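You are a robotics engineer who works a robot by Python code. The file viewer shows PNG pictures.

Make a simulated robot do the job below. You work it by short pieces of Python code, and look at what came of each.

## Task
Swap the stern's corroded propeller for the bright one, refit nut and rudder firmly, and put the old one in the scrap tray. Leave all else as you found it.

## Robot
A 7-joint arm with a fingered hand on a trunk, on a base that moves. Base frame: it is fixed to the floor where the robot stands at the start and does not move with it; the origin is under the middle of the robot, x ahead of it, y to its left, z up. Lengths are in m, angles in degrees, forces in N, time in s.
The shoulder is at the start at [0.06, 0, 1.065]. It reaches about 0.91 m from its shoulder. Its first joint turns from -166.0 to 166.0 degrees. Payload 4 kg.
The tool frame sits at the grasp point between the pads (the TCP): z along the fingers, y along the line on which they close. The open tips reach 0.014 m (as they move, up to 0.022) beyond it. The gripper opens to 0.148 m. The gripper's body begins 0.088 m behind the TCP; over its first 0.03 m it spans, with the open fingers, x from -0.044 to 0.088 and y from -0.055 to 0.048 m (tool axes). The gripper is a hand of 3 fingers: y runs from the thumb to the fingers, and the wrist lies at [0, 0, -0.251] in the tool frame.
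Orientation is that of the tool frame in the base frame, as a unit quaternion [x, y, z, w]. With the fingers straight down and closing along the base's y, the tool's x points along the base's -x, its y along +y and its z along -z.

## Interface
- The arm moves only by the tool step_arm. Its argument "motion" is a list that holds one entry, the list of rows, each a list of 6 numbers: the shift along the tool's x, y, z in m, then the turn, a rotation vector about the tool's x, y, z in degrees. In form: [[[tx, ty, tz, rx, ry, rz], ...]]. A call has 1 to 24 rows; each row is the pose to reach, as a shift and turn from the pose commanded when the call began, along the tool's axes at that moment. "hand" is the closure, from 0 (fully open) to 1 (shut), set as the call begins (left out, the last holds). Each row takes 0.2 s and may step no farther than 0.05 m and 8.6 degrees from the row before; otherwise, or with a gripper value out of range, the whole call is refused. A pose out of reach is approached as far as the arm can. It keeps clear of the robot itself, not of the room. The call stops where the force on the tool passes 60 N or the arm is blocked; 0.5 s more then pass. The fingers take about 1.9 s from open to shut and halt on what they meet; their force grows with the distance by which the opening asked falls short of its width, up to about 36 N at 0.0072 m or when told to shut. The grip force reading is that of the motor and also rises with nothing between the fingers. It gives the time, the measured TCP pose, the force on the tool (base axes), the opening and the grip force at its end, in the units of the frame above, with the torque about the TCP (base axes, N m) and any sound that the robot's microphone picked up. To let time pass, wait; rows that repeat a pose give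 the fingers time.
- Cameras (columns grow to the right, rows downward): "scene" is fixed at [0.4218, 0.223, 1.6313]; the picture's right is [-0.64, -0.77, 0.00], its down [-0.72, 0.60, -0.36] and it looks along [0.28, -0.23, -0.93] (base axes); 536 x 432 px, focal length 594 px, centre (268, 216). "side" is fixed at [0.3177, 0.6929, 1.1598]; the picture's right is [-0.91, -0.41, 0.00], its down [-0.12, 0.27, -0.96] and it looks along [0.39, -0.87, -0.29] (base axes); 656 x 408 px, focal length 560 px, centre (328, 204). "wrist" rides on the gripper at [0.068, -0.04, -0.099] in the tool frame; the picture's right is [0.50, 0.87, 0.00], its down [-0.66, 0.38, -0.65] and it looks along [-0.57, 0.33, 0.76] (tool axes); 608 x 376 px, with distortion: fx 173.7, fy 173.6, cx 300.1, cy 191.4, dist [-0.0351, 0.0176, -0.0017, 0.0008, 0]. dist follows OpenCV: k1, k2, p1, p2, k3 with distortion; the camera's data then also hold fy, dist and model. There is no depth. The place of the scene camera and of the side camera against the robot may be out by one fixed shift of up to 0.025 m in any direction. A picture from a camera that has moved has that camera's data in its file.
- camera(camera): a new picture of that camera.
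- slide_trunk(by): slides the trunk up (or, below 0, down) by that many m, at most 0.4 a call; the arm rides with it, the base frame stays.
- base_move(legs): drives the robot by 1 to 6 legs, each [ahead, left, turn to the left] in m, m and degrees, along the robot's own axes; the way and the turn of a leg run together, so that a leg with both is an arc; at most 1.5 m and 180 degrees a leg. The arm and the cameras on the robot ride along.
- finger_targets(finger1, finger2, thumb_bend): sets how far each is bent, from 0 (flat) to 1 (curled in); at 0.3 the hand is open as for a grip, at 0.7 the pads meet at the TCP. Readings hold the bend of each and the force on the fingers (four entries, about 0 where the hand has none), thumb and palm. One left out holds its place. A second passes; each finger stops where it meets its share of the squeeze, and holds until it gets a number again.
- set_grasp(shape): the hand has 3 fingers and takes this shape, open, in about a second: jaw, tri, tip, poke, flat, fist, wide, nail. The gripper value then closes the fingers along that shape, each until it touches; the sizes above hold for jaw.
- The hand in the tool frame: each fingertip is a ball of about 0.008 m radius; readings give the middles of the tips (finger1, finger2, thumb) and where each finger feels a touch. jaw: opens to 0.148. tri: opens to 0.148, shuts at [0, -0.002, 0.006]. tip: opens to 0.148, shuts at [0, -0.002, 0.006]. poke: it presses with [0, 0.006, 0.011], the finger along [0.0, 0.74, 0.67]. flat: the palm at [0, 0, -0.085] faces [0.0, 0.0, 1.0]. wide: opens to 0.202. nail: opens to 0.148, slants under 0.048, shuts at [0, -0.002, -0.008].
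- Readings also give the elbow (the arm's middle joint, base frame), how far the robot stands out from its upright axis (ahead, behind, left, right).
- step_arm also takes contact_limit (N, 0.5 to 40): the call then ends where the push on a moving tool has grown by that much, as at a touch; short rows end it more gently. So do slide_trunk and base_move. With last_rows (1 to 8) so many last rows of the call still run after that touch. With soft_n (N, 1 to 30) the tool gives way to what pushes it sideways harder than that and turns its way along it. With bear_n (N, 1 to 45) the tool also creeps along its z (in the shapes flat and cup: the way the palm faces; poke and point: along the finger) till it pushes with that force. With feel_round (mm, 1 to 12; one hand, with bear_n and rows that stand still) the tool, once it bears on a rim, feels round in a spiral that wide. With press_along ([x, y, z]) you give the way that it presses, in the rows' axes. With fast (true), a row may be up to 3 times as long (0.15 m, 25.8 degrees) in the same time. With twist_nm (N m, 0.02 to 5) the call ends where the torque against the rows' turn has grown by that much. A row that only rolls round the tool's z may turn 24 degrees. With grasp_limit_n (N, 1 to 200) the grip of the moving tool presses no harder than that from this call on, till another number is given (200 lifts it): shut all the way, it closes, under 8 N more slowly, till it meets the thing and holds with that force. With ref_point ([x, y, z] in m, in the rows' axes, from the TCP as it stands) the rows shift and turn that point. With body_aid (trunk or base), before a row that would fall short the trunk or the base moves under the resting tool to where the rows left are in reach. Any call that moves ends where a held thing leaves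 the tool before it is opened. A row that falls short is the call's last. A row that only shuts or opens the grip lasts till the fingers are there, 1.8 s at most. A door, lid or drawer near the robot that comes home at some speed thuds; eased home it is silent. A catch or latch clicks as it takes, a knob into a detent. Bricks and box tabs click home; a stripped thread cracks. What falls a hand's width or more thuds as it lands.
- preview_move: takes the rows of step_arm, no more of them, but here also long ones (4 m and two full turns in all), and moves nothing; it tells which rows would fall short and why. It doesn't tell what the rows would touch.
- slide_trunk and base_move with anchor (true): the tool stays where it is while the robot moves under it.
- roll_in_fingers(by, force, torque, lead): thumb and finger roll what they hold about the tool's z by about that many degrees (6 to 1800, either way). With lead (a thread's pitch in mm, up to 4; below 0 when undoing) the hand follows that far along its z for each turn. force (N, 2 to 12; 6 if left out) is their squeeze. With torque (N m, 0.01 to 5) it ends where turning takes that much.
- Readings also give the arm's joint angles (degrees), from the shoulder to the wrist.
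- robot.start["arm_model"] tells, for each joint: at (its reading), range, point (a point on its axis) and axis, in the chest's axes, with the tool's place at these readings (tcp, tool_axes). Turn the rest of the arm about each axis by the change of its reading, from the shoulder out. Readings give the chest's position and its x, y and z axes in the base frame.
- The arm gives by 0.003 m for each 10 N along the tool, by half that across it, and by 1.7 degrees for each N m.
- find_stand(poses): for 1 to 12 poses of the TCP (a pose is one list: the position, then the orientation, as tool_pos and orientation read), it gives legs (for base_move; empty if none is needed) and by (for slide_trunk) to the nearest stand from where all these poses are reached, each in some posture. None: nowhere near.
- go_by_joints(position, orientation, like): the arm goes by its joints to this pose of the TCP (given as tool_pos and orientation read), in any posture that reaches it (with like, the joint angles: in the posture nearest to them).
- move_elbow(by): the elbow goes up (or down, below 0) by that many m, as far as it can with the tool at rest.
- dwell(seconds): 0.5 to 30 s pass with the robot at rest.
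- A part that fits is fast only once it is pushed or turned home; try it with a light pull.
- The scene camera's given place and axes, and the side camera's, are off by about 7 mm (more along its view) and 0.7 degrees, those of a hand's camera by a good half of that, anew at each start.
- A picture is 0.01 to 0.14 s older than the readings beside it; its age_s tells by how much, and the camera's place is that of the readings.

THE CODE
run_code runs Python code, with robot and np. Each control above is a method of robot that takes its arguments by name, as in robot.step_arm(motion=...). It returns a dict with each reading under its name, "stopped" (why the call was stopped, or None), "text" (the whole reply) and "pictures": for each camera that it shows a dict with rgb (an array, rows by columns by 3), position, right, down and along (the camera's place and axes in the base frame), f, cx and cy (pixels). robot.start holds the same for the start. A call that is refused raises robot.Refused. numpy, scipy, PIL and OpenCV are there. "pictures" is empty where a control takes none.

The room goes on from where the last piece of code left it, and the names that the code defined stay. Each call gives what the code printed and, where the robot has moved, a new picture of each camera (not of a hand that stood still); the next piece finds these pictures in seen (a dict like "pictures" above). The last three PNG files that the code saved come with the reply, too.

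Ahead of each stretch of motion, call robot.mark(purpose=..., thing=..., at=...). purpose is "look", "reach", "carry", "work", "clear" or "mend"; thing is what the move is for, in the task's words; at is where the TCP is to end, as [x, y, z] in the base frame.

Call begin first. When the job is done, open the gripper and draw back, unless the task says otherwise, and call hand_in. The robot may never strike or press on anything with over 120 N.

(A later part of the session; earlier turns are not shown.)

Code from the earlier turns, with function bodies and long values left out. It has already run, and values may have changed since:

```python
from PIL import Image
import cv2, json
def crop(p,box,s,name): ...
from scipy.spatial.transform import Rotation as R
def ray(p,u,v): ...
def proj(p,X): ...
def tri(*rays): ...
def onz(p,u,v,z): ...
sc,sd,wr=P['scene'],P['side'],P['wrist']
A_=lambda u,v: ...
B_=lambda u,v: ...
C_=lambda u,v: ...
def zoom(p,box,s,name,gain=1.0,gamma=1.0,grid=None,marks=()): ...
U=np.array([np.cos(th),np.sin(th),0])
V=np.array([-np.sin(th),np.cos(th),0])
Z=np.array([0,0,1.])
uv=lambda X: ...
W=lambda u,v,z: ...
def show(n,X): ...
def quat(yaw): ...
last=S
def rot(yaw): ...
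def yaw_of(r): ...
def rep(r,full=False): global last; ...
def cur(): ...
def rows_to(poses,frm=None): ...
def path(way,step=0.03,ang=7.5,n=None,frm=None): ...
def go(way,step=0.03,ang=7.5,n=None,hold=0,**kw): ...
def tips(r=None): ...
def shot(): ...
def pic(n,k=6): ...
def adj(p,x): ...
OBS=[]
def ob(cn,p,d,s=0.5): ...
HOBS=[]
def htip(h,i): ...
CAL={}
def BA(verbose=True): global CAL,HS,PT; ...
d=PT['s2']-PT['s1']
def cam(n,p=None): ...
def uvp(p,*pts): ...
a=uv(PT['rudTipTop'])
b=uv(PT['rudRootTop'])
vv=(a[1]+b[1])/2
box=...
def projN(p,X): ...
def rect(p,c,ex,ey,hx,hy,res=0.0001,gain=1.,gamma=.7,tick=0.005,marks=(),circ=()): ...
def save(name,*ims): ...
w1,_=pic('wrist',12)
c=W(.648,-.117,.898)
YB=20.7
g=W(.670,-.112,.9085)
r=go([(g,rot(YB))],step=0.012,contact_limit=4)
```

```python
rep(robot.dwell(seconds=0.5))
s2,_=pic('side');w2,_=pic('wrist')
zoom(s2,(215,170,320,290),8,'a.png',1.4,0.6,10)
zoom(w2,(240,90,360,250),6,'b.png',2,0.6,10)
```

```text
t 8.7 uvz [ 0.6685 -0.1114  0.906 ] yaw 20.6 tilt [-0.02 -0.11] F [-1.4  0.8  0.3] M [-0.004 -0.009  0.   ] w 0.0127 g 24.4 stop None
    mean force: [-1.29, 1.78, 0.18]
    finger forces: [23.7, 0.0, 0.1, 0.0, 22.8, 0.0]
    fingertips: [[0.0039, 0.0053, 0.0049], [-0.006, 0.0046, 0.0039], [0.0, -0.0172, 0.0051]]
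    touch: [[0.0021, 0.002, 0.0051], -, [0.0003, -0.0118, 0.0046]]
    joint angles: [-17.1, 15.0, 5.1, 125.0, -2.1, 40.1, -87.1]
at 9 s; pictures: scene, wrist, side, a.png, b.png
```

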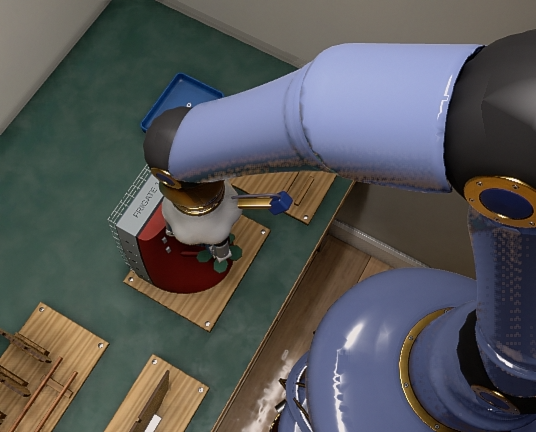

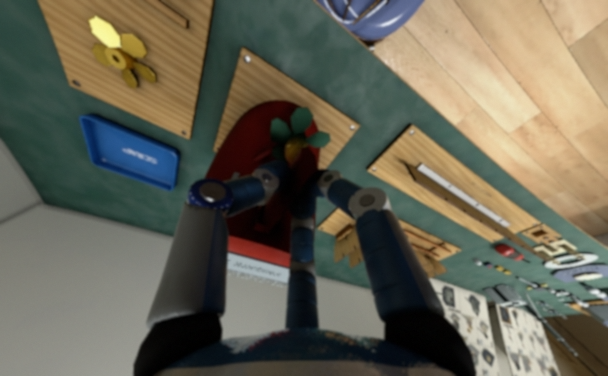

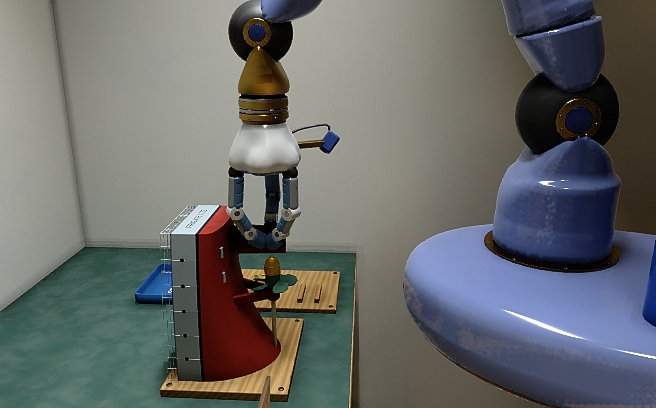

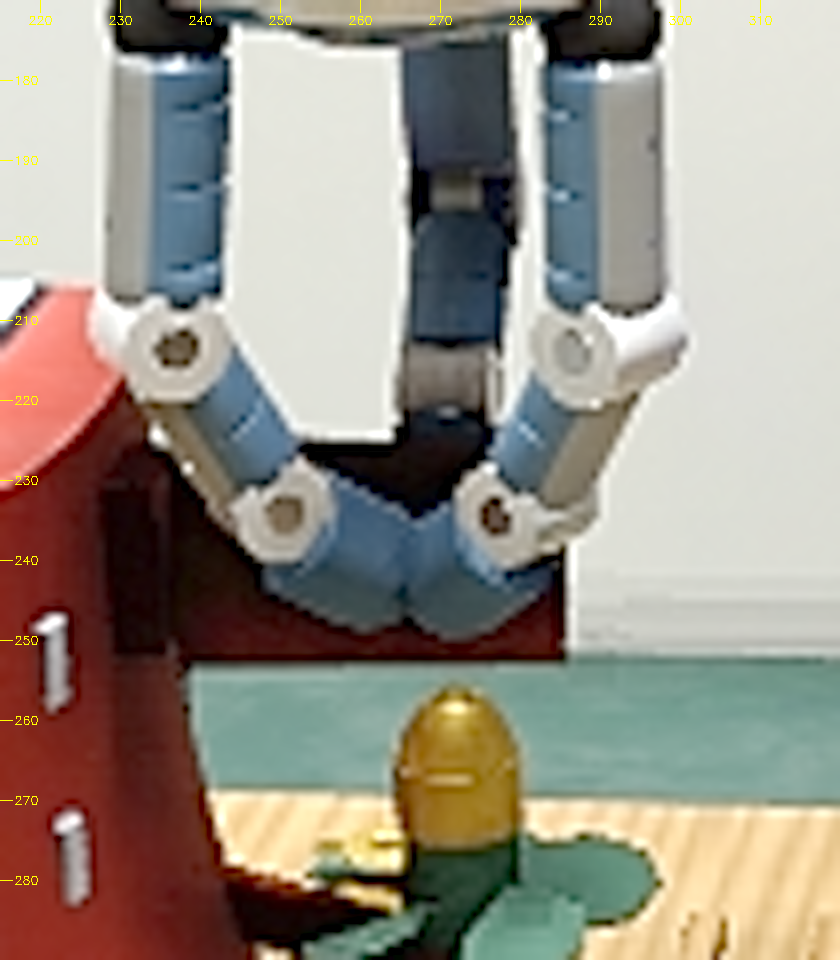

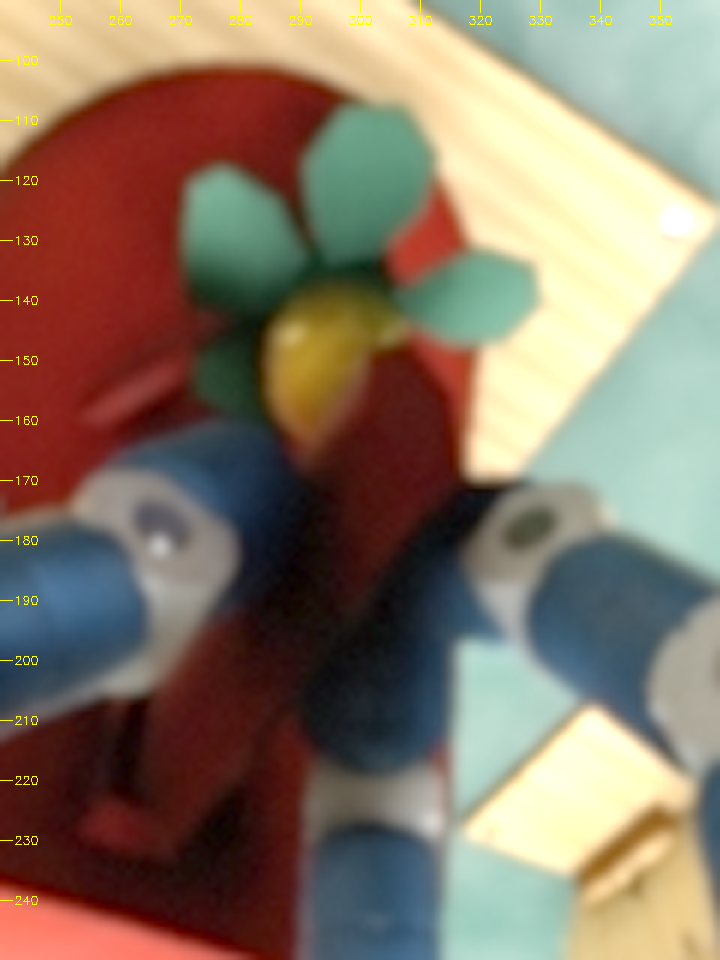

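```python
SEAT=last; sSeat=s2; wSeat=w2
p0,r0=cur()
robot.mark(purpose='work',thing='rudder',at=list(map(float,p0-U*0.035)))
r=rep(robot.step_arm(motion=[[[d,0,0,0,0,0] for d in (0.002,0.005,0.008,0.012)]],contact_limit=25))
s3,_=pic('side')
zoom(s3,(215,190,320,290),9,'a.png',1.4,0.6,10)
```

```text
t 10.0 uvz [ 0.6551 -0.1127  0.9066] yaw 20.6 tilt [-0.02 -0.11] F [0.4 1.3 0.3] M [0.02  0.025 0.02 ] w 0.0127 g 24.6 stop None
    finger forces: [25.3, 0.0, 0.1, 0.0, 24.1, 0.0]
    fingertips: [[0.0039, 0.0053, 0.0049], [-0.0058, 0.0047, 0.0036], [0.0, -0.0172, 0.0051]]
    touch: [[0.0019, 0.0021, 0.0042], -, [0.0002, -0.0119, 0.0047]]
    joint angles: [-16.9, 13.2, 5.2, 127.4, -2.0, 39.4, -87.3]
    joints allow a turn about the tool's z of: [320.0, -90.0]
    heard: pop
at 10 s; pictures: scene, wrist, side, a.png
```

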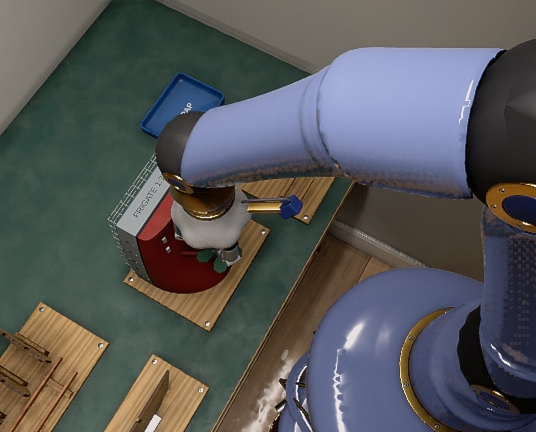

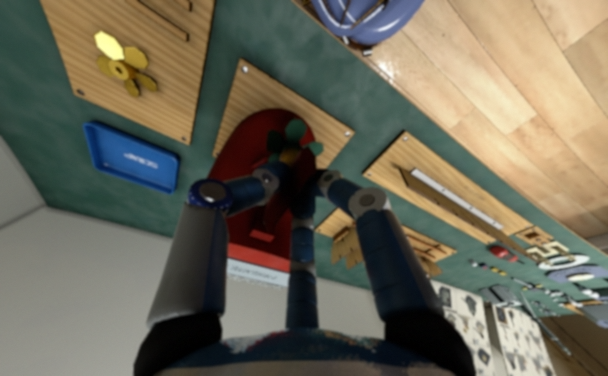

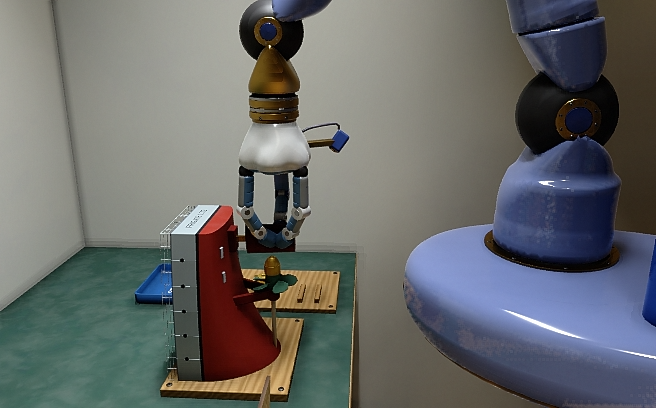

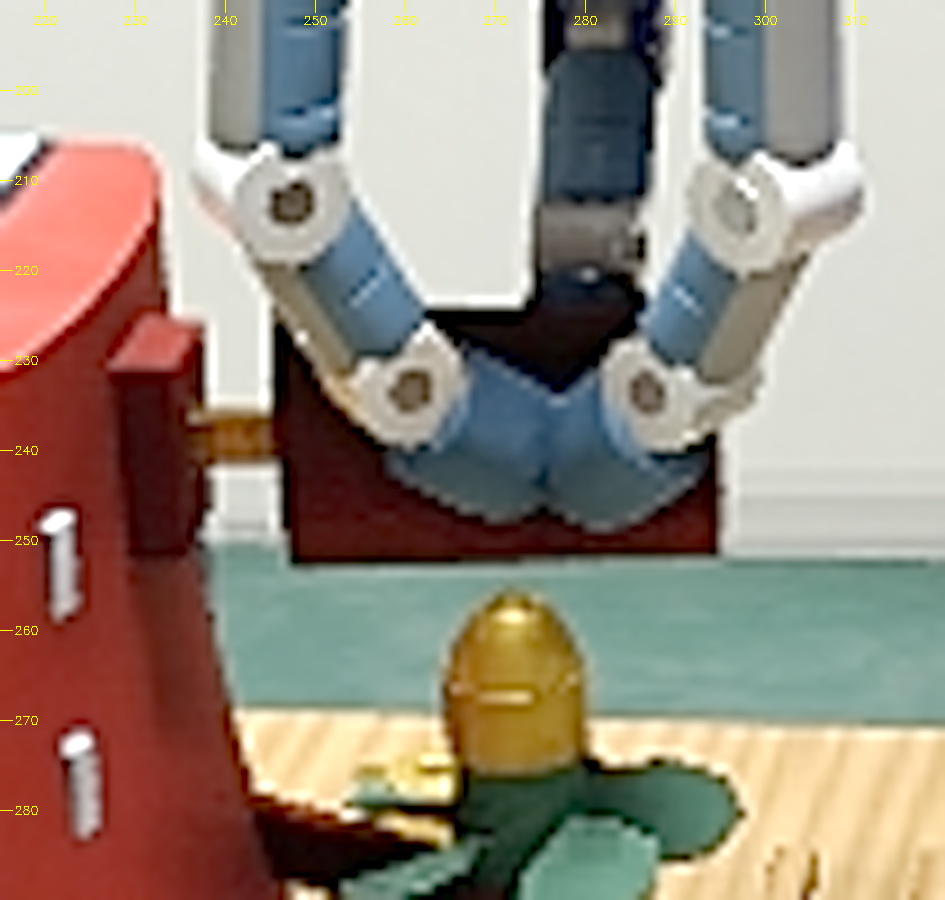

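```python
MID=last; sMid=s3
r=rep(robot.step_arm(motion=[[[d,0,0,0,0,0] for d in (0.005,0.011,0.017,0.022)]],contact_limit=15))
s4,_=pic('side');w4,_=pic('wrist');c4,_=pic('scene')
zoom(s4,(215,190,325,290),9,'a.png',1.4,0.6,10)
zoom(w4,(220,110,360,290),5,'b.png',2,0.6,10)
```

```text
t 11.3 uvz [ 0.6346 -0.113   0.9087] yaw 20.4 tilt [ 0.09 -0.13] F [-0.  -0.3 -0.5] M [ 0.001  0.032 -0.02 ] w 0.0127 g 25.4 stop None
    finger forces: [26.1, 0.0, 0.0, 0.1, 25.7, 0.0]
    fingertips: [[0.0039, 0.0053, 0.0049], [-0.0058, 0.0047, 0.0036], [0.0, -0.0172, 0.0051]]
    touch: [[0.0024, 0.0021, 0.0053], -, [-0.0002, -0.0117, 0.005]]
    joint angles: [-16.5, 10.2, 5.4, 131.6, -1.6, 38.1, -87.6]
    joints allow a turn about the tool's z of: [320.0, -90.0]
at 11 s; pictures: scene, wrist, side, a.png, b.png
```

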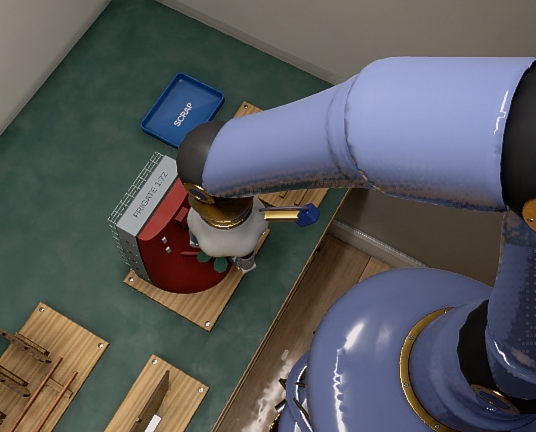

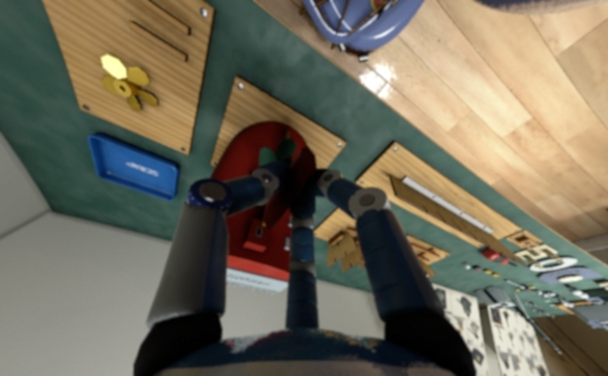

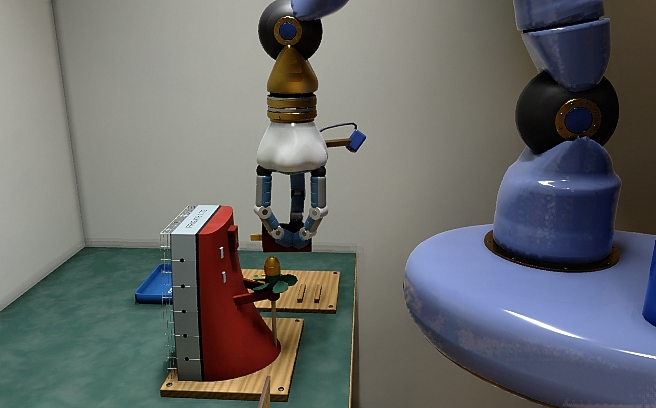

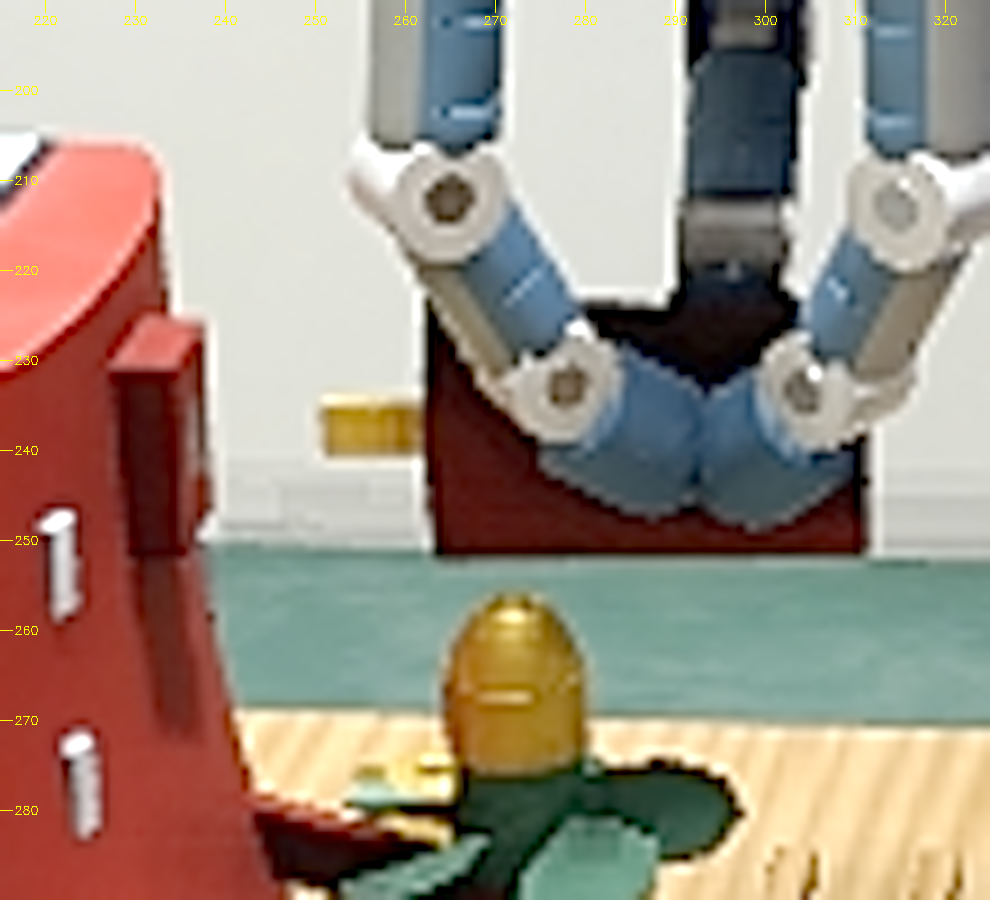

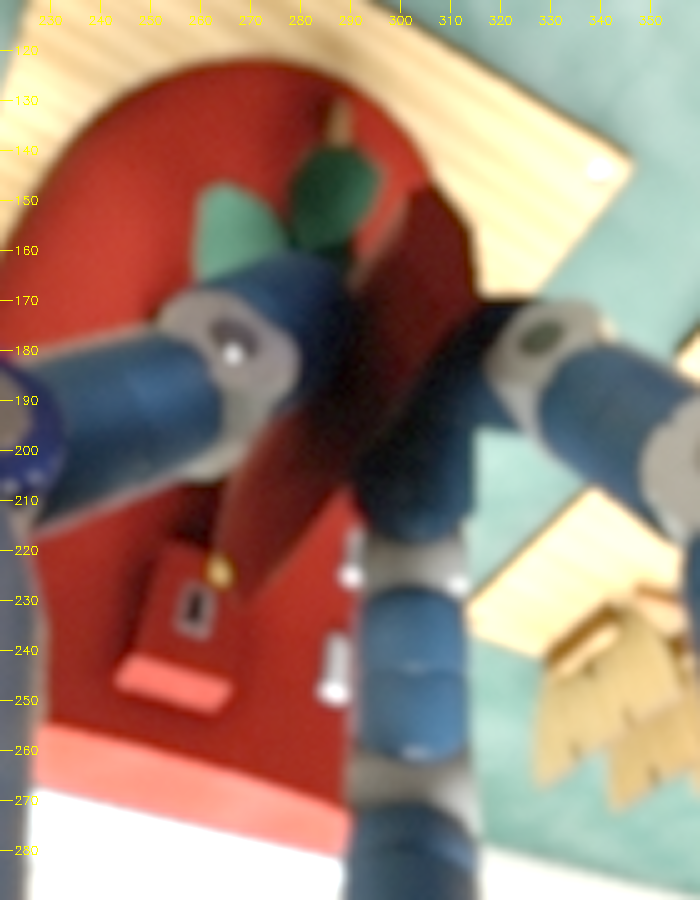

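```python
OUT=last; sOut=s4; wOut=w4
zoom(w4,(70,0,250,165),6,'a.png',1.0,0.8,10)
zoom(w4,(225,65,365,165),7,'b.png',1.0,0.8,10)
zoom(w4,(235,205,285,262),16,'c.png',1.6,0.7,10)
```

```text
at 11 s; pictures: a.png, b.png, c.png
```

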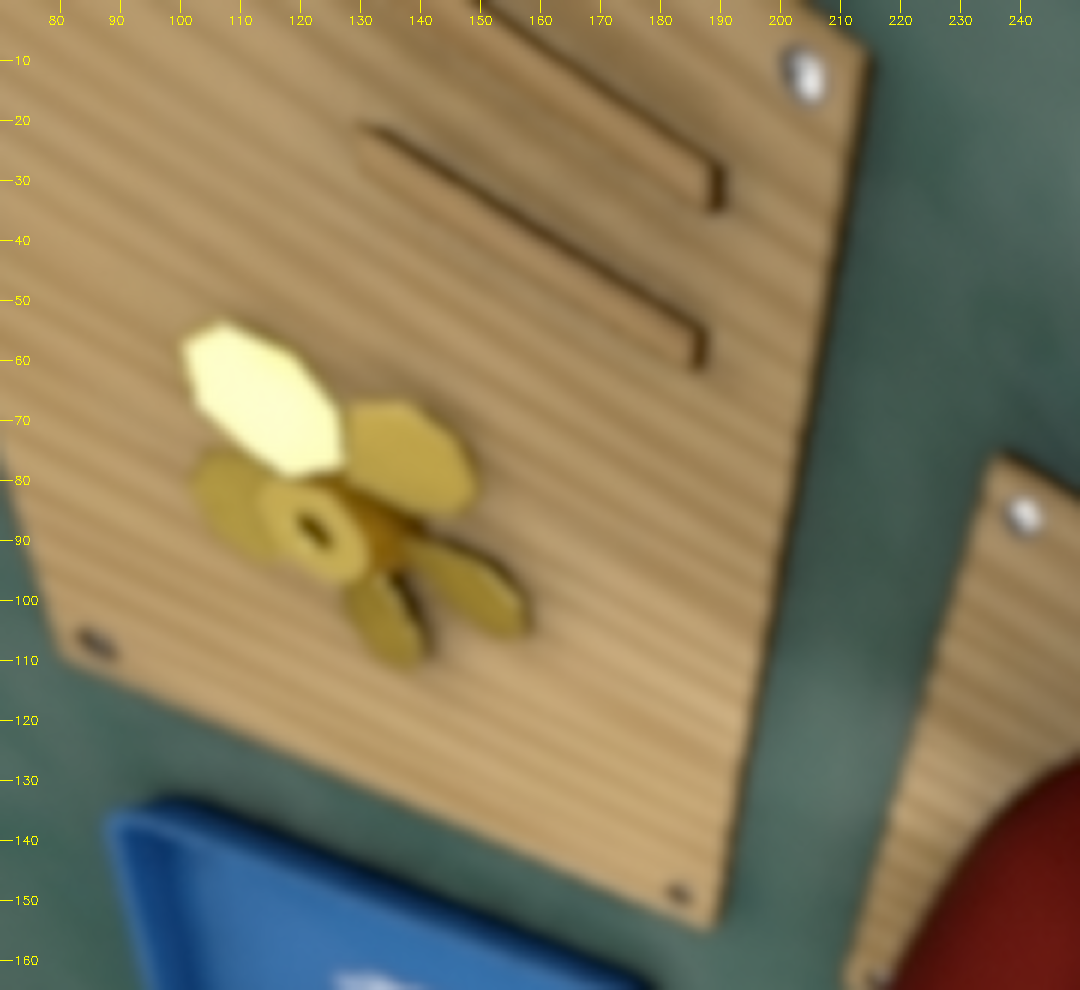

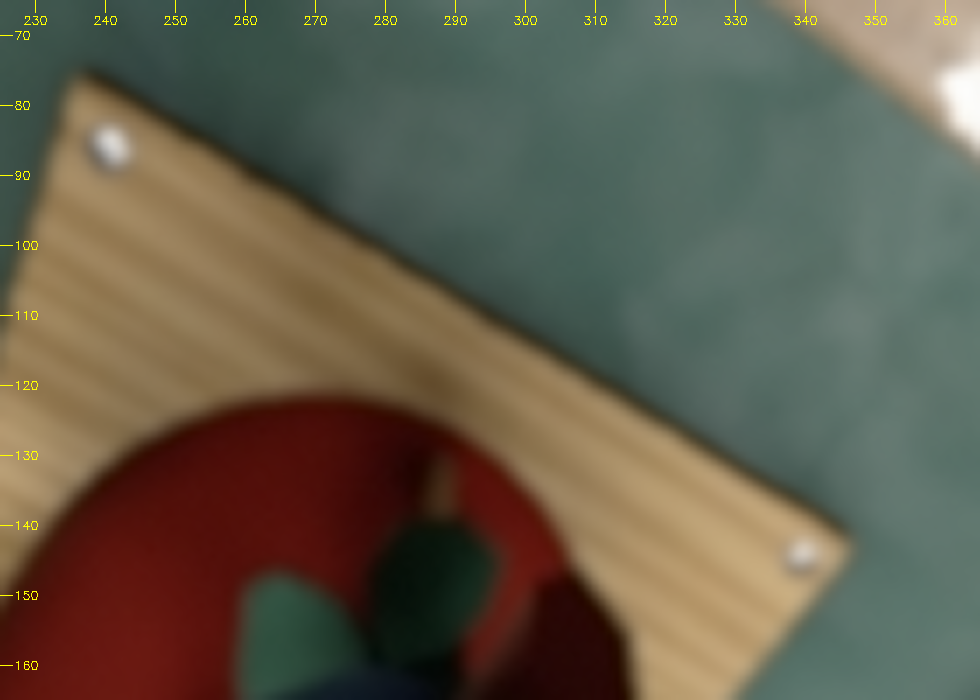

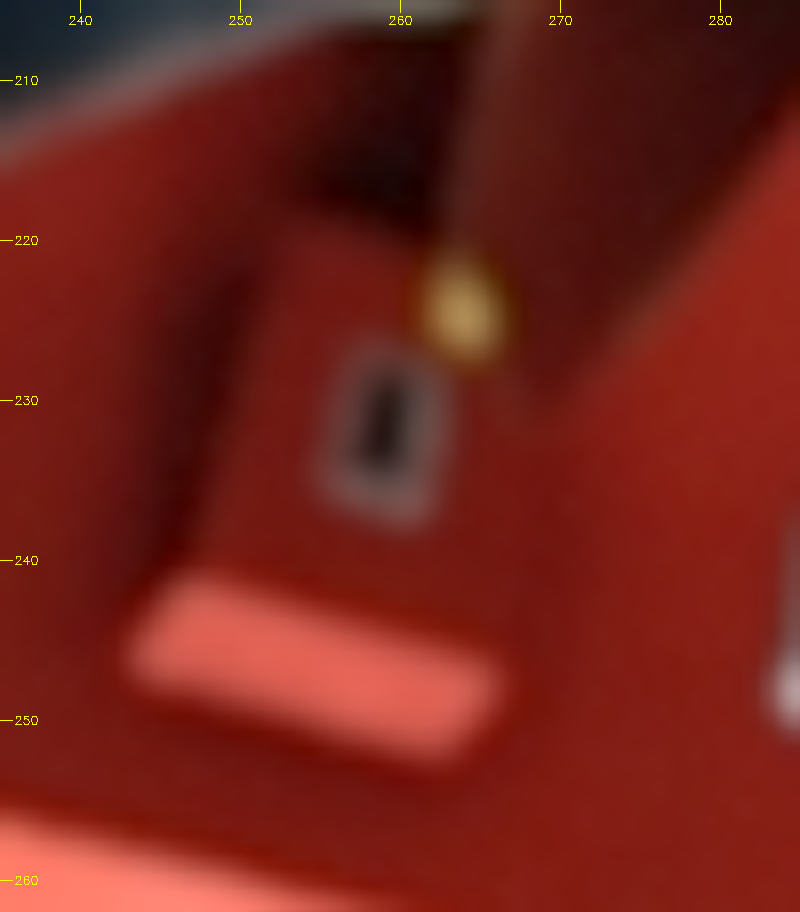

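```python
ob('wrist',w4,{'s1':(240.7,86),'s2':(339.3,144.2),'p2':(204,12.3),'p3':(183,148.8),'p4':(86,107.3),'hub':(122.5,88.3),'blockNR':(266.7,246.3),'blockNL':(263,253),'blockFR':(247,241),'blockFL':(242.6,247)},0.6)
ob('scene',sc,{'blockFR':(188.9,209.4),'blockFL':(182.8,206.3)});ob('side',sd,{'blockFL':(231.8,225)})
ob('side',s4,{'blockFR':(237.4,225.9)})
BA()
c=W(.68,-.32,.734)
save('a.png',rect(cam('wrist',w4),c,-V,U,.07,.09,res=.0002,tick=.01),rect(cam('scene',sc),c,-V,U,.07,.09,res=.0002,tick=.01))
```

```text
scene open 1 [3.  0.1]
cost 23.234969537233283
{'scene': [-7.2, 7.4, -9.8, 0.12, -0.34, -0.05], 'side': [-3.5, 6.9, -25.0, -0.31, -0.49, 0.11], 'wrist': [-1.9, -1.9, 3.1, 0.09, 0.24, -0.36]} {'open': array([0.0834, 0.005 , 0.082 , 0.0055]), 'h78': array([0.0284, 0.007 , 0.0329, 0.0048])}
blockFL [ 0.7216 -0.1266  0.9135] [0.8 0.7 1.3]
blockFR [ 0.7131 -0.1264  0.9119] [0.7 0.7 1.3]
blockNL [ 0.7213 -0.1063  0.9132] [0.7 0.7 1.4]
blockNR [ 0.7123 -0.1068  0.9118] [0.7 0.7 1.3]
greyFL [ 0.779  -0.1731  0.9251] [1.  1.1 1.4]
greyFR [ 0.7489 -0.1738  0.9251] [0.9 1.  1.4]
greyNL [ 0.7778 -0.058   0.925 ] [1.  1.  1.4]
greyNR [ 0.7479 -0.0588  0.9251] [0.9 0.9 1.4]
hub [ 0.7238 -0.3332  0.7455] [2.6 1.9 4. ]
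p1 [ 0.5994 -0.3923  0.7277] [1.6 1.9 1.9]
p2 [ 0.5992 -0.2609  0.7276] [1.1 1.2 1.9]
p3 [ 0.7911 -0.2609  0.7277] [1.6 1.2 1.9]
p4 [ 0.7921 -0.393   0.7277] [2.  1.7 1.9]
rudRootTop [ 0.7115 -0.1162  0.9178] [0.9 1.  1.5]
rudTipTop [ 0.6482 -0.1169  0.9163] [0.8 0.9 1.4]
s1 [ 0.6469 -0.2027  0.7307] [0.9 1.  1.6]
s2 [ 0.6459 -0.0316  0.7307] [0.8 0.9 1.6]
s3 [ 0.7887 -0.0313  0.7307] [1.1 1.1 1.6]
at 11 s; pictures: a.png
```

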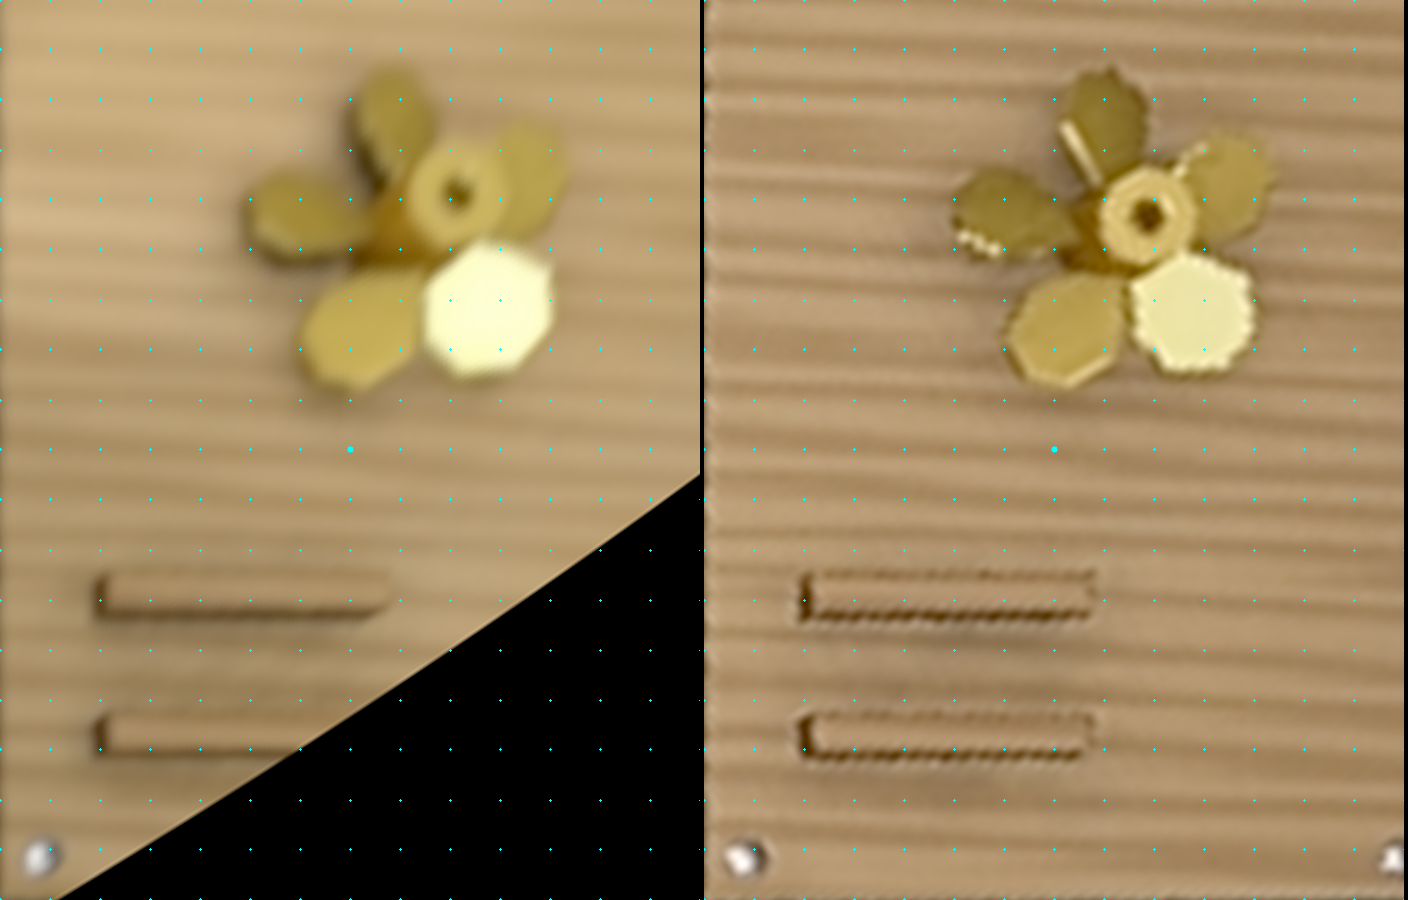

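```python
g=W(.6425,-.289,.775)
robot.mark(purpose='carry',thing='rudder',at=list(map(float,W(.6425,-.289,.753))))
r=go([(W(.628,-.20,.905),rot(YB-32)),(W(.640,-.28,.84),rot(YB-74)),(g,rot(YB-90))],step=0.028,ang=7.5)
s5,_=pic('side');w5,_=pic('wrist');c5,_=pic('scene')
zoom(s5,(270,235,345,315),12,'a.png',1.4,0.6,10)
zoom(w5,(220,90,380,270),5,'b.png',1.6,0.6,10)
```

```text
t 14.6 uvz [ 0.6435 -0.2867  0.7729] yaw -69.2 tilt [-0.41 -0.01] F [ 0.2 -0.3  0.2] M [-0.04   0.036  0.   ] w 0.0126 g 24.7 stop None
    finger forces: [27.7, 0.0, 0.0, 0.0, 26.6, 0.0]
    fingertips: [[0.0048, 0.0046, 0.0049], [-0.0053, 0.0046, 0.0028], [0.0, -0.0172, 0.0051]]
    touch: [[0.0023, 0.0023, 0.0051], -, [-0.0003, -0.0121, 0.0057]]
    joint angles: [-3.5, 36.9, -11.0, 123.2, 17.5, 21.8, -42.6]
    joints allow a turn about the tool's z of: [260.0, -200.0]
at 15 s; pictures: scene, wrist, side, a.png, b.png
```

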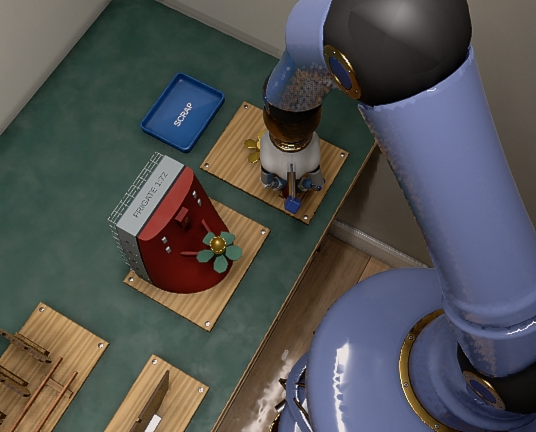

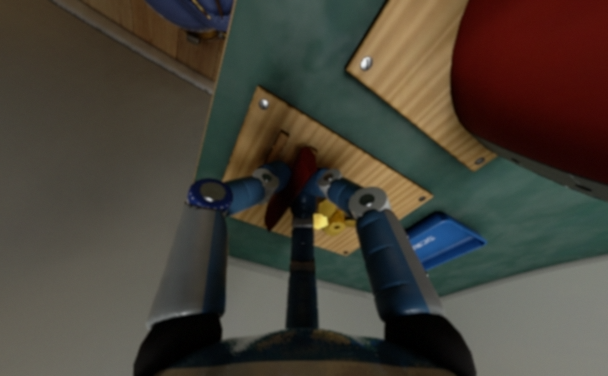

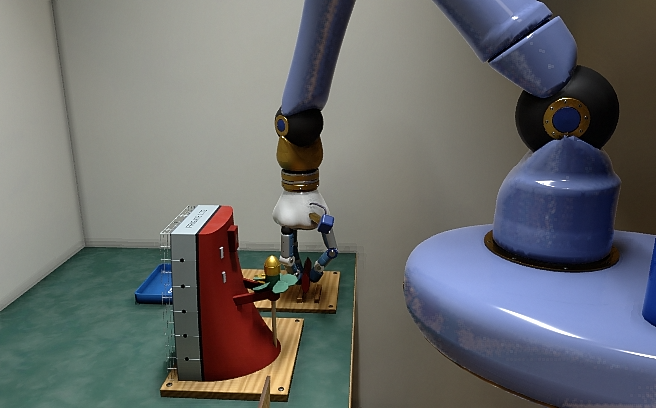

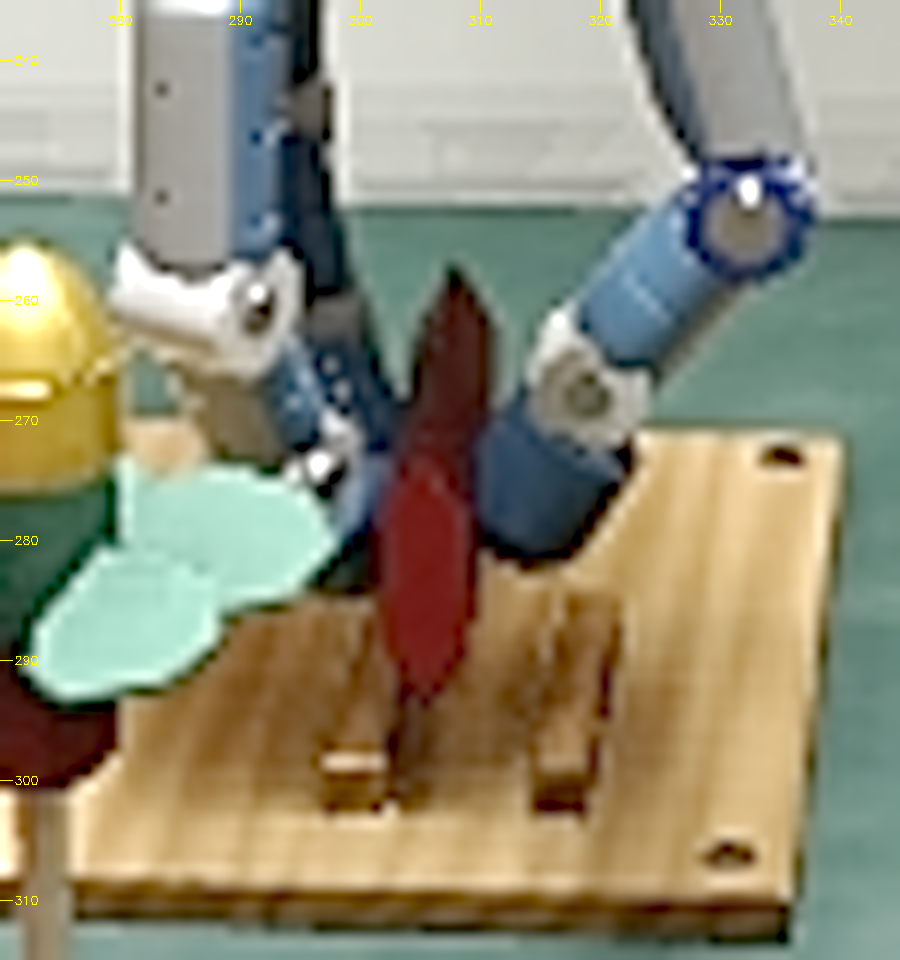

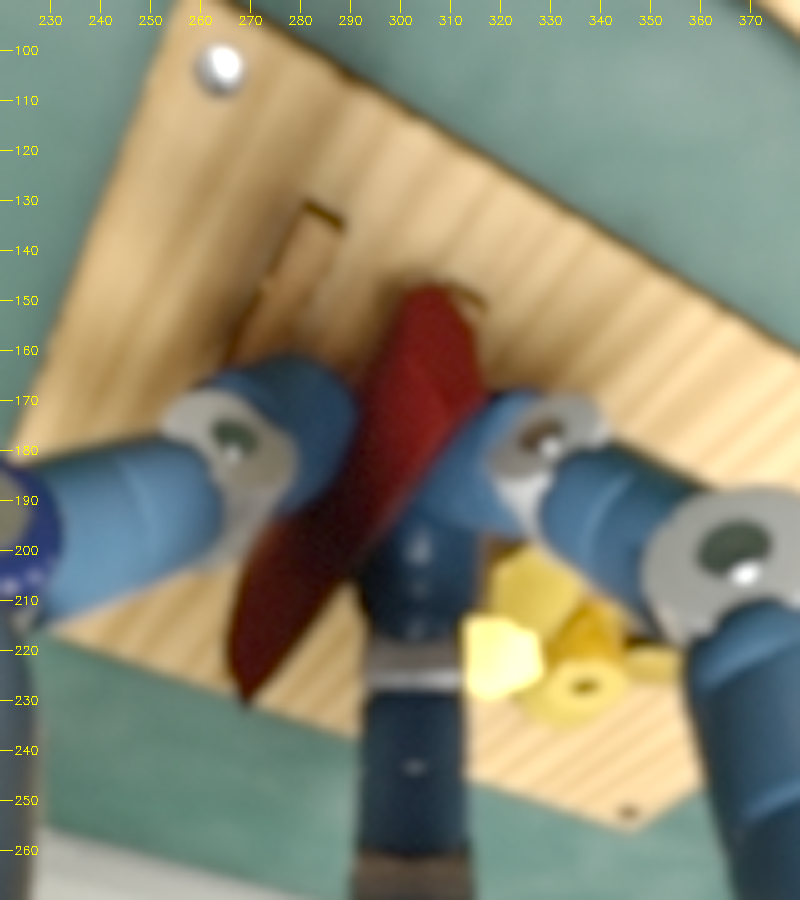

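```python
HOV=last
zoom(w5,(330,40,500,220),6,'a.png',1.2,0.7,10)
zoom(c5,(195,222,250,280),16,'b.png',1.2,0.7,10)
zoom(s5,(248,248,302,305),16,'c.png',1.2,0.6,10)
```

```text
at 15 s; pictures: a.png, b.png, c.png
```

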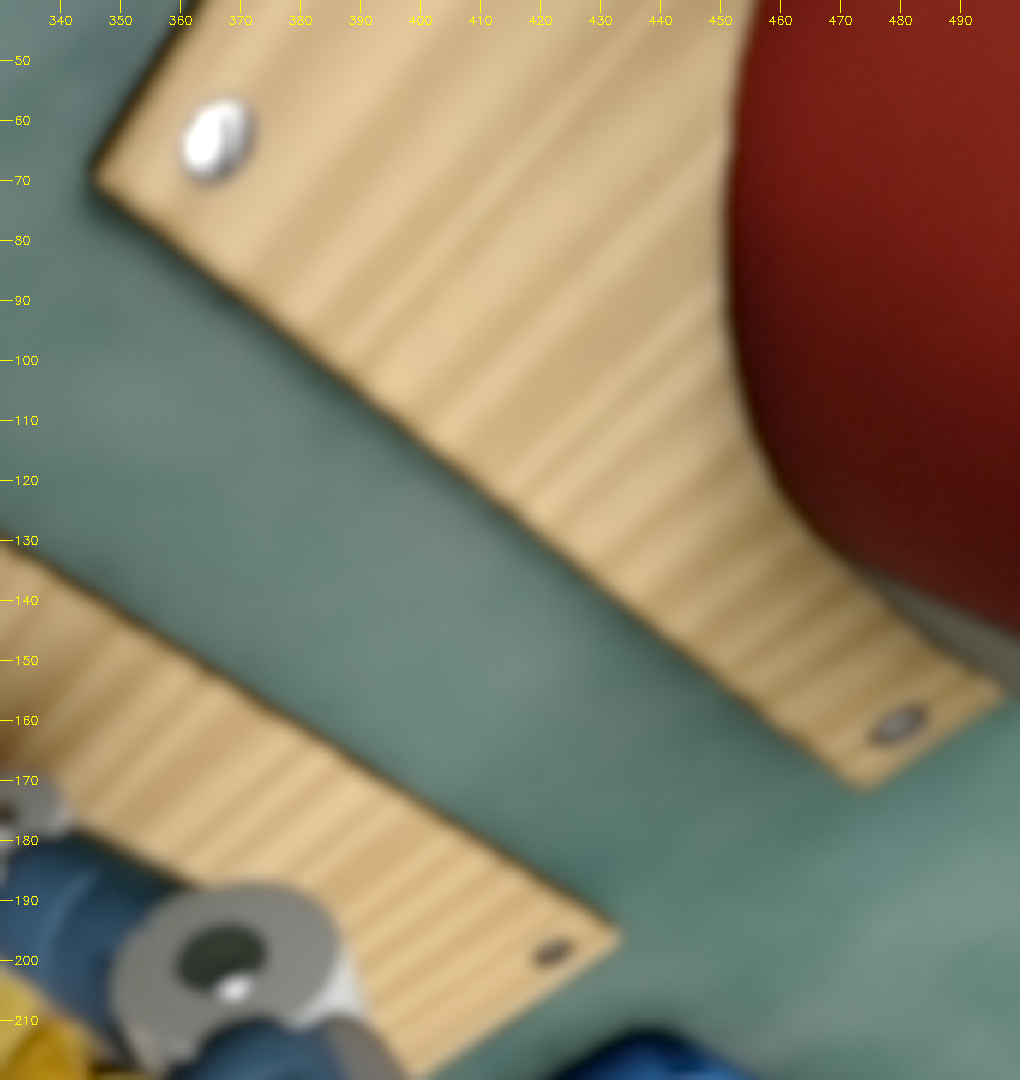

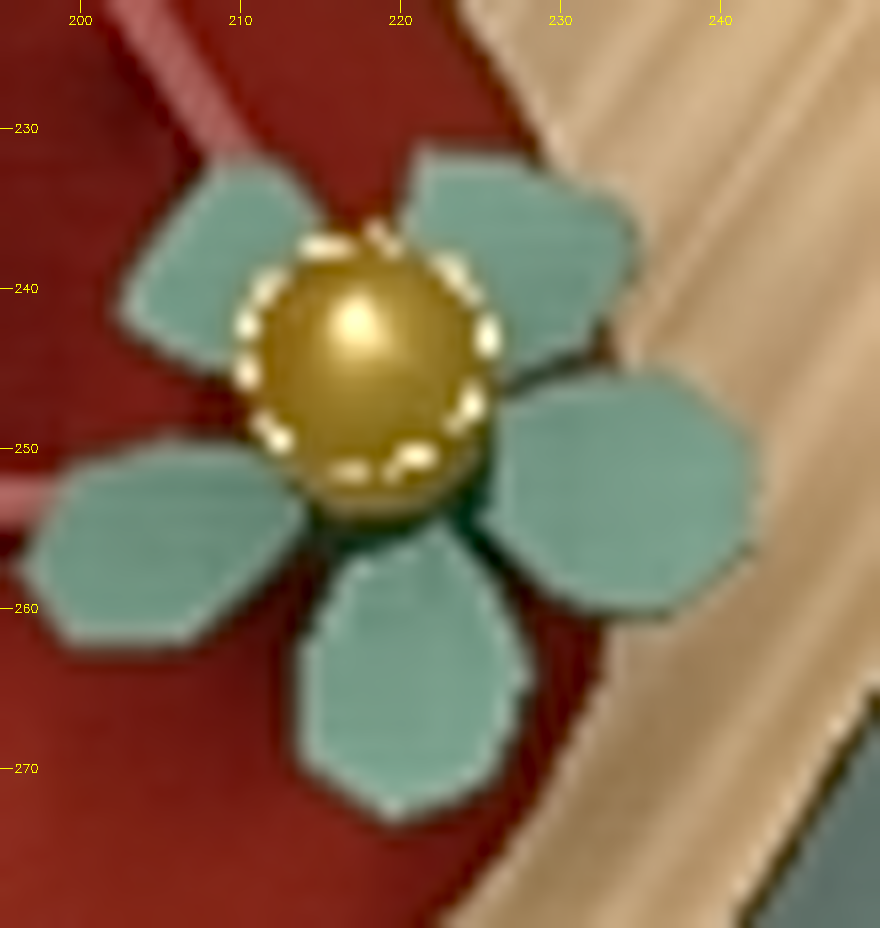

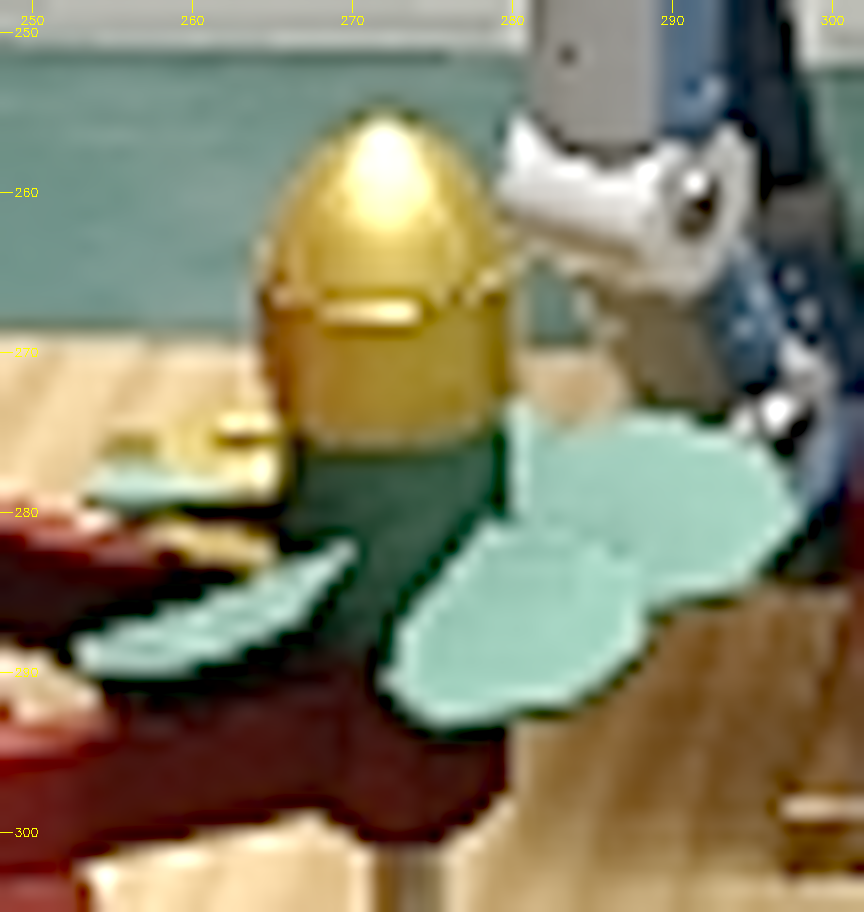

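```python
ob('wrist',w5,{'s1':(366,63.3),'p2':(263.9,104),'p3':(422,198.7),'p4':(345.5,252.4),'hub':(337,227.2),'railBn':(284.7,134.3)},0.6)
ob('wrist',w4,{'railBn':(188,31),'railAn':(185.3,57.7)},0.7)
ob('side',sd,{'railBn':(316.6,299),'railAn':(299.6,299),'nutring':(272.1,264.7)});ob('scene',sc,{'railBn':C_(640,680),'railAn':C_(550,635)},0.7);ob('scene',c5,{'nutring':(217.9,244.3)})
BA()
def tool(r,q): return np.array(r['tool_pos'])+R.from_quat(r['orientation']).apply(q)
rq=[(x,y,z) for x in(.0203,-.043) for y,z in((-.005,-.0105),(-.005,.0245),(-.012,.007),(.002,.007))]
zoom(s5,(285,250,335,310),14,'a.png',1.4,0.6,10,[proj(cam('side',s5),tool(HOV,q)) for q in rq]+[proj(cam('side',s5),PT[k]) for k in('railAn','railBn')])
zoom(w5,(240,120,340,240),8,'b.png',1.6,0.6,10,[proj(cam('wrist',w5),tool(HOV,q)) for q in rq])
zoom(s4,(245,210,325,260),12,'c.png',1.4,0.6,10,[proj(cam('side',s4),tool(OUT,q)) for q in rq])
```

```text
side blockNL [-0.4 -1.1]
wrist blockNL [ 0.1 -1. ]
scene open 0 [-0.7 -1.8]
scene open 1 [ 2.9 -0.6]
side h78 2 [-0.6  1. ]
wrist h78 2 [-0.7  1.2]
cost 34.56782212192287
{'scene': [-13.6, 6.4, -13.0, 0.06, 0.23, 0.04], 'side': [-9.3, 8.1, -26.0, -0.23, -0.0, -0.18], 'wrist': [-1.1, -2.4, 1.1, 0.36, 0.04, -0.17]} {'open': array([0.0837, 0.0041, 0.0821, 0.0042]), 'h78': array([0.0288, 0.008 , 0.0334, 0.006 ])}
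blockFL [ 0.7213 -0.1275  0.9127] [0.8 0.7 1.4]
blockFR [ 0.7127 -0.1272  0.9112] [0.7 0.7 1.3]
blockNL [ 0.721  -0.107   0.9124] [0.7 0.7 1.5]
blockNR [ 0.712  -0.1074  0.911 ] [0.7 0.7 1.3]
greyFL [ 0.7786 -0.1747  0.9236] [0.9 1.  1.4]
greyFR [ 0.7486 -0.1754  0.9236] [0.9 1.  1.4]
greyNL [ 0.7779 -0.059   0.9235] [0.9 0.9 1.4]
greyNR [ 0.7481 -0.0598  0.9236] [0.9 0.9 1.4]
hub [ 0.7206 -0.3357  0.7453] [1.6 1.1 2.3]
nutring [ 0.6661 -0.1175  0.8609] [0.8 0.9 1.5]
p1 [ 0.5958 -0.395   0.7268] [1.1 1.3 1.7]
p2 [ 0.5959 -0.2629  0.7267] [0.5 0.6 1.7]
p3 [ 0.7886 -0.2634  0.7268] [1.2 0.7 1.7]
p4 [ 0.7889 -0.3963  0.7268] [1.4 1.  1.7]
railAn [ 0.6486 -0.2745  0.7317] [1.  0.9 2. ]
railBn [ 0.62   -0.2739  0.733 ] [0.7 0.8 2. ]
rudRootTop [ 0.7112 -0.1173  0.9166] [0.9 0.9 1.5]
rudTipTop [ 0.6478 -0.1177  0.9155] [0.8 0.9 1.4]
s1 [ 0.6444 -0.2046  0.7292] [0.5 0.4 1.5]
s2 [ 0.6443 -0.0324  0.7293] [0.7 0.6 1.5]
s3 [ 0.7873 -0.0325  0.7292] [1.  0.9 1.6]
at 15 s; pictures: a.png, b.png, c.png
```

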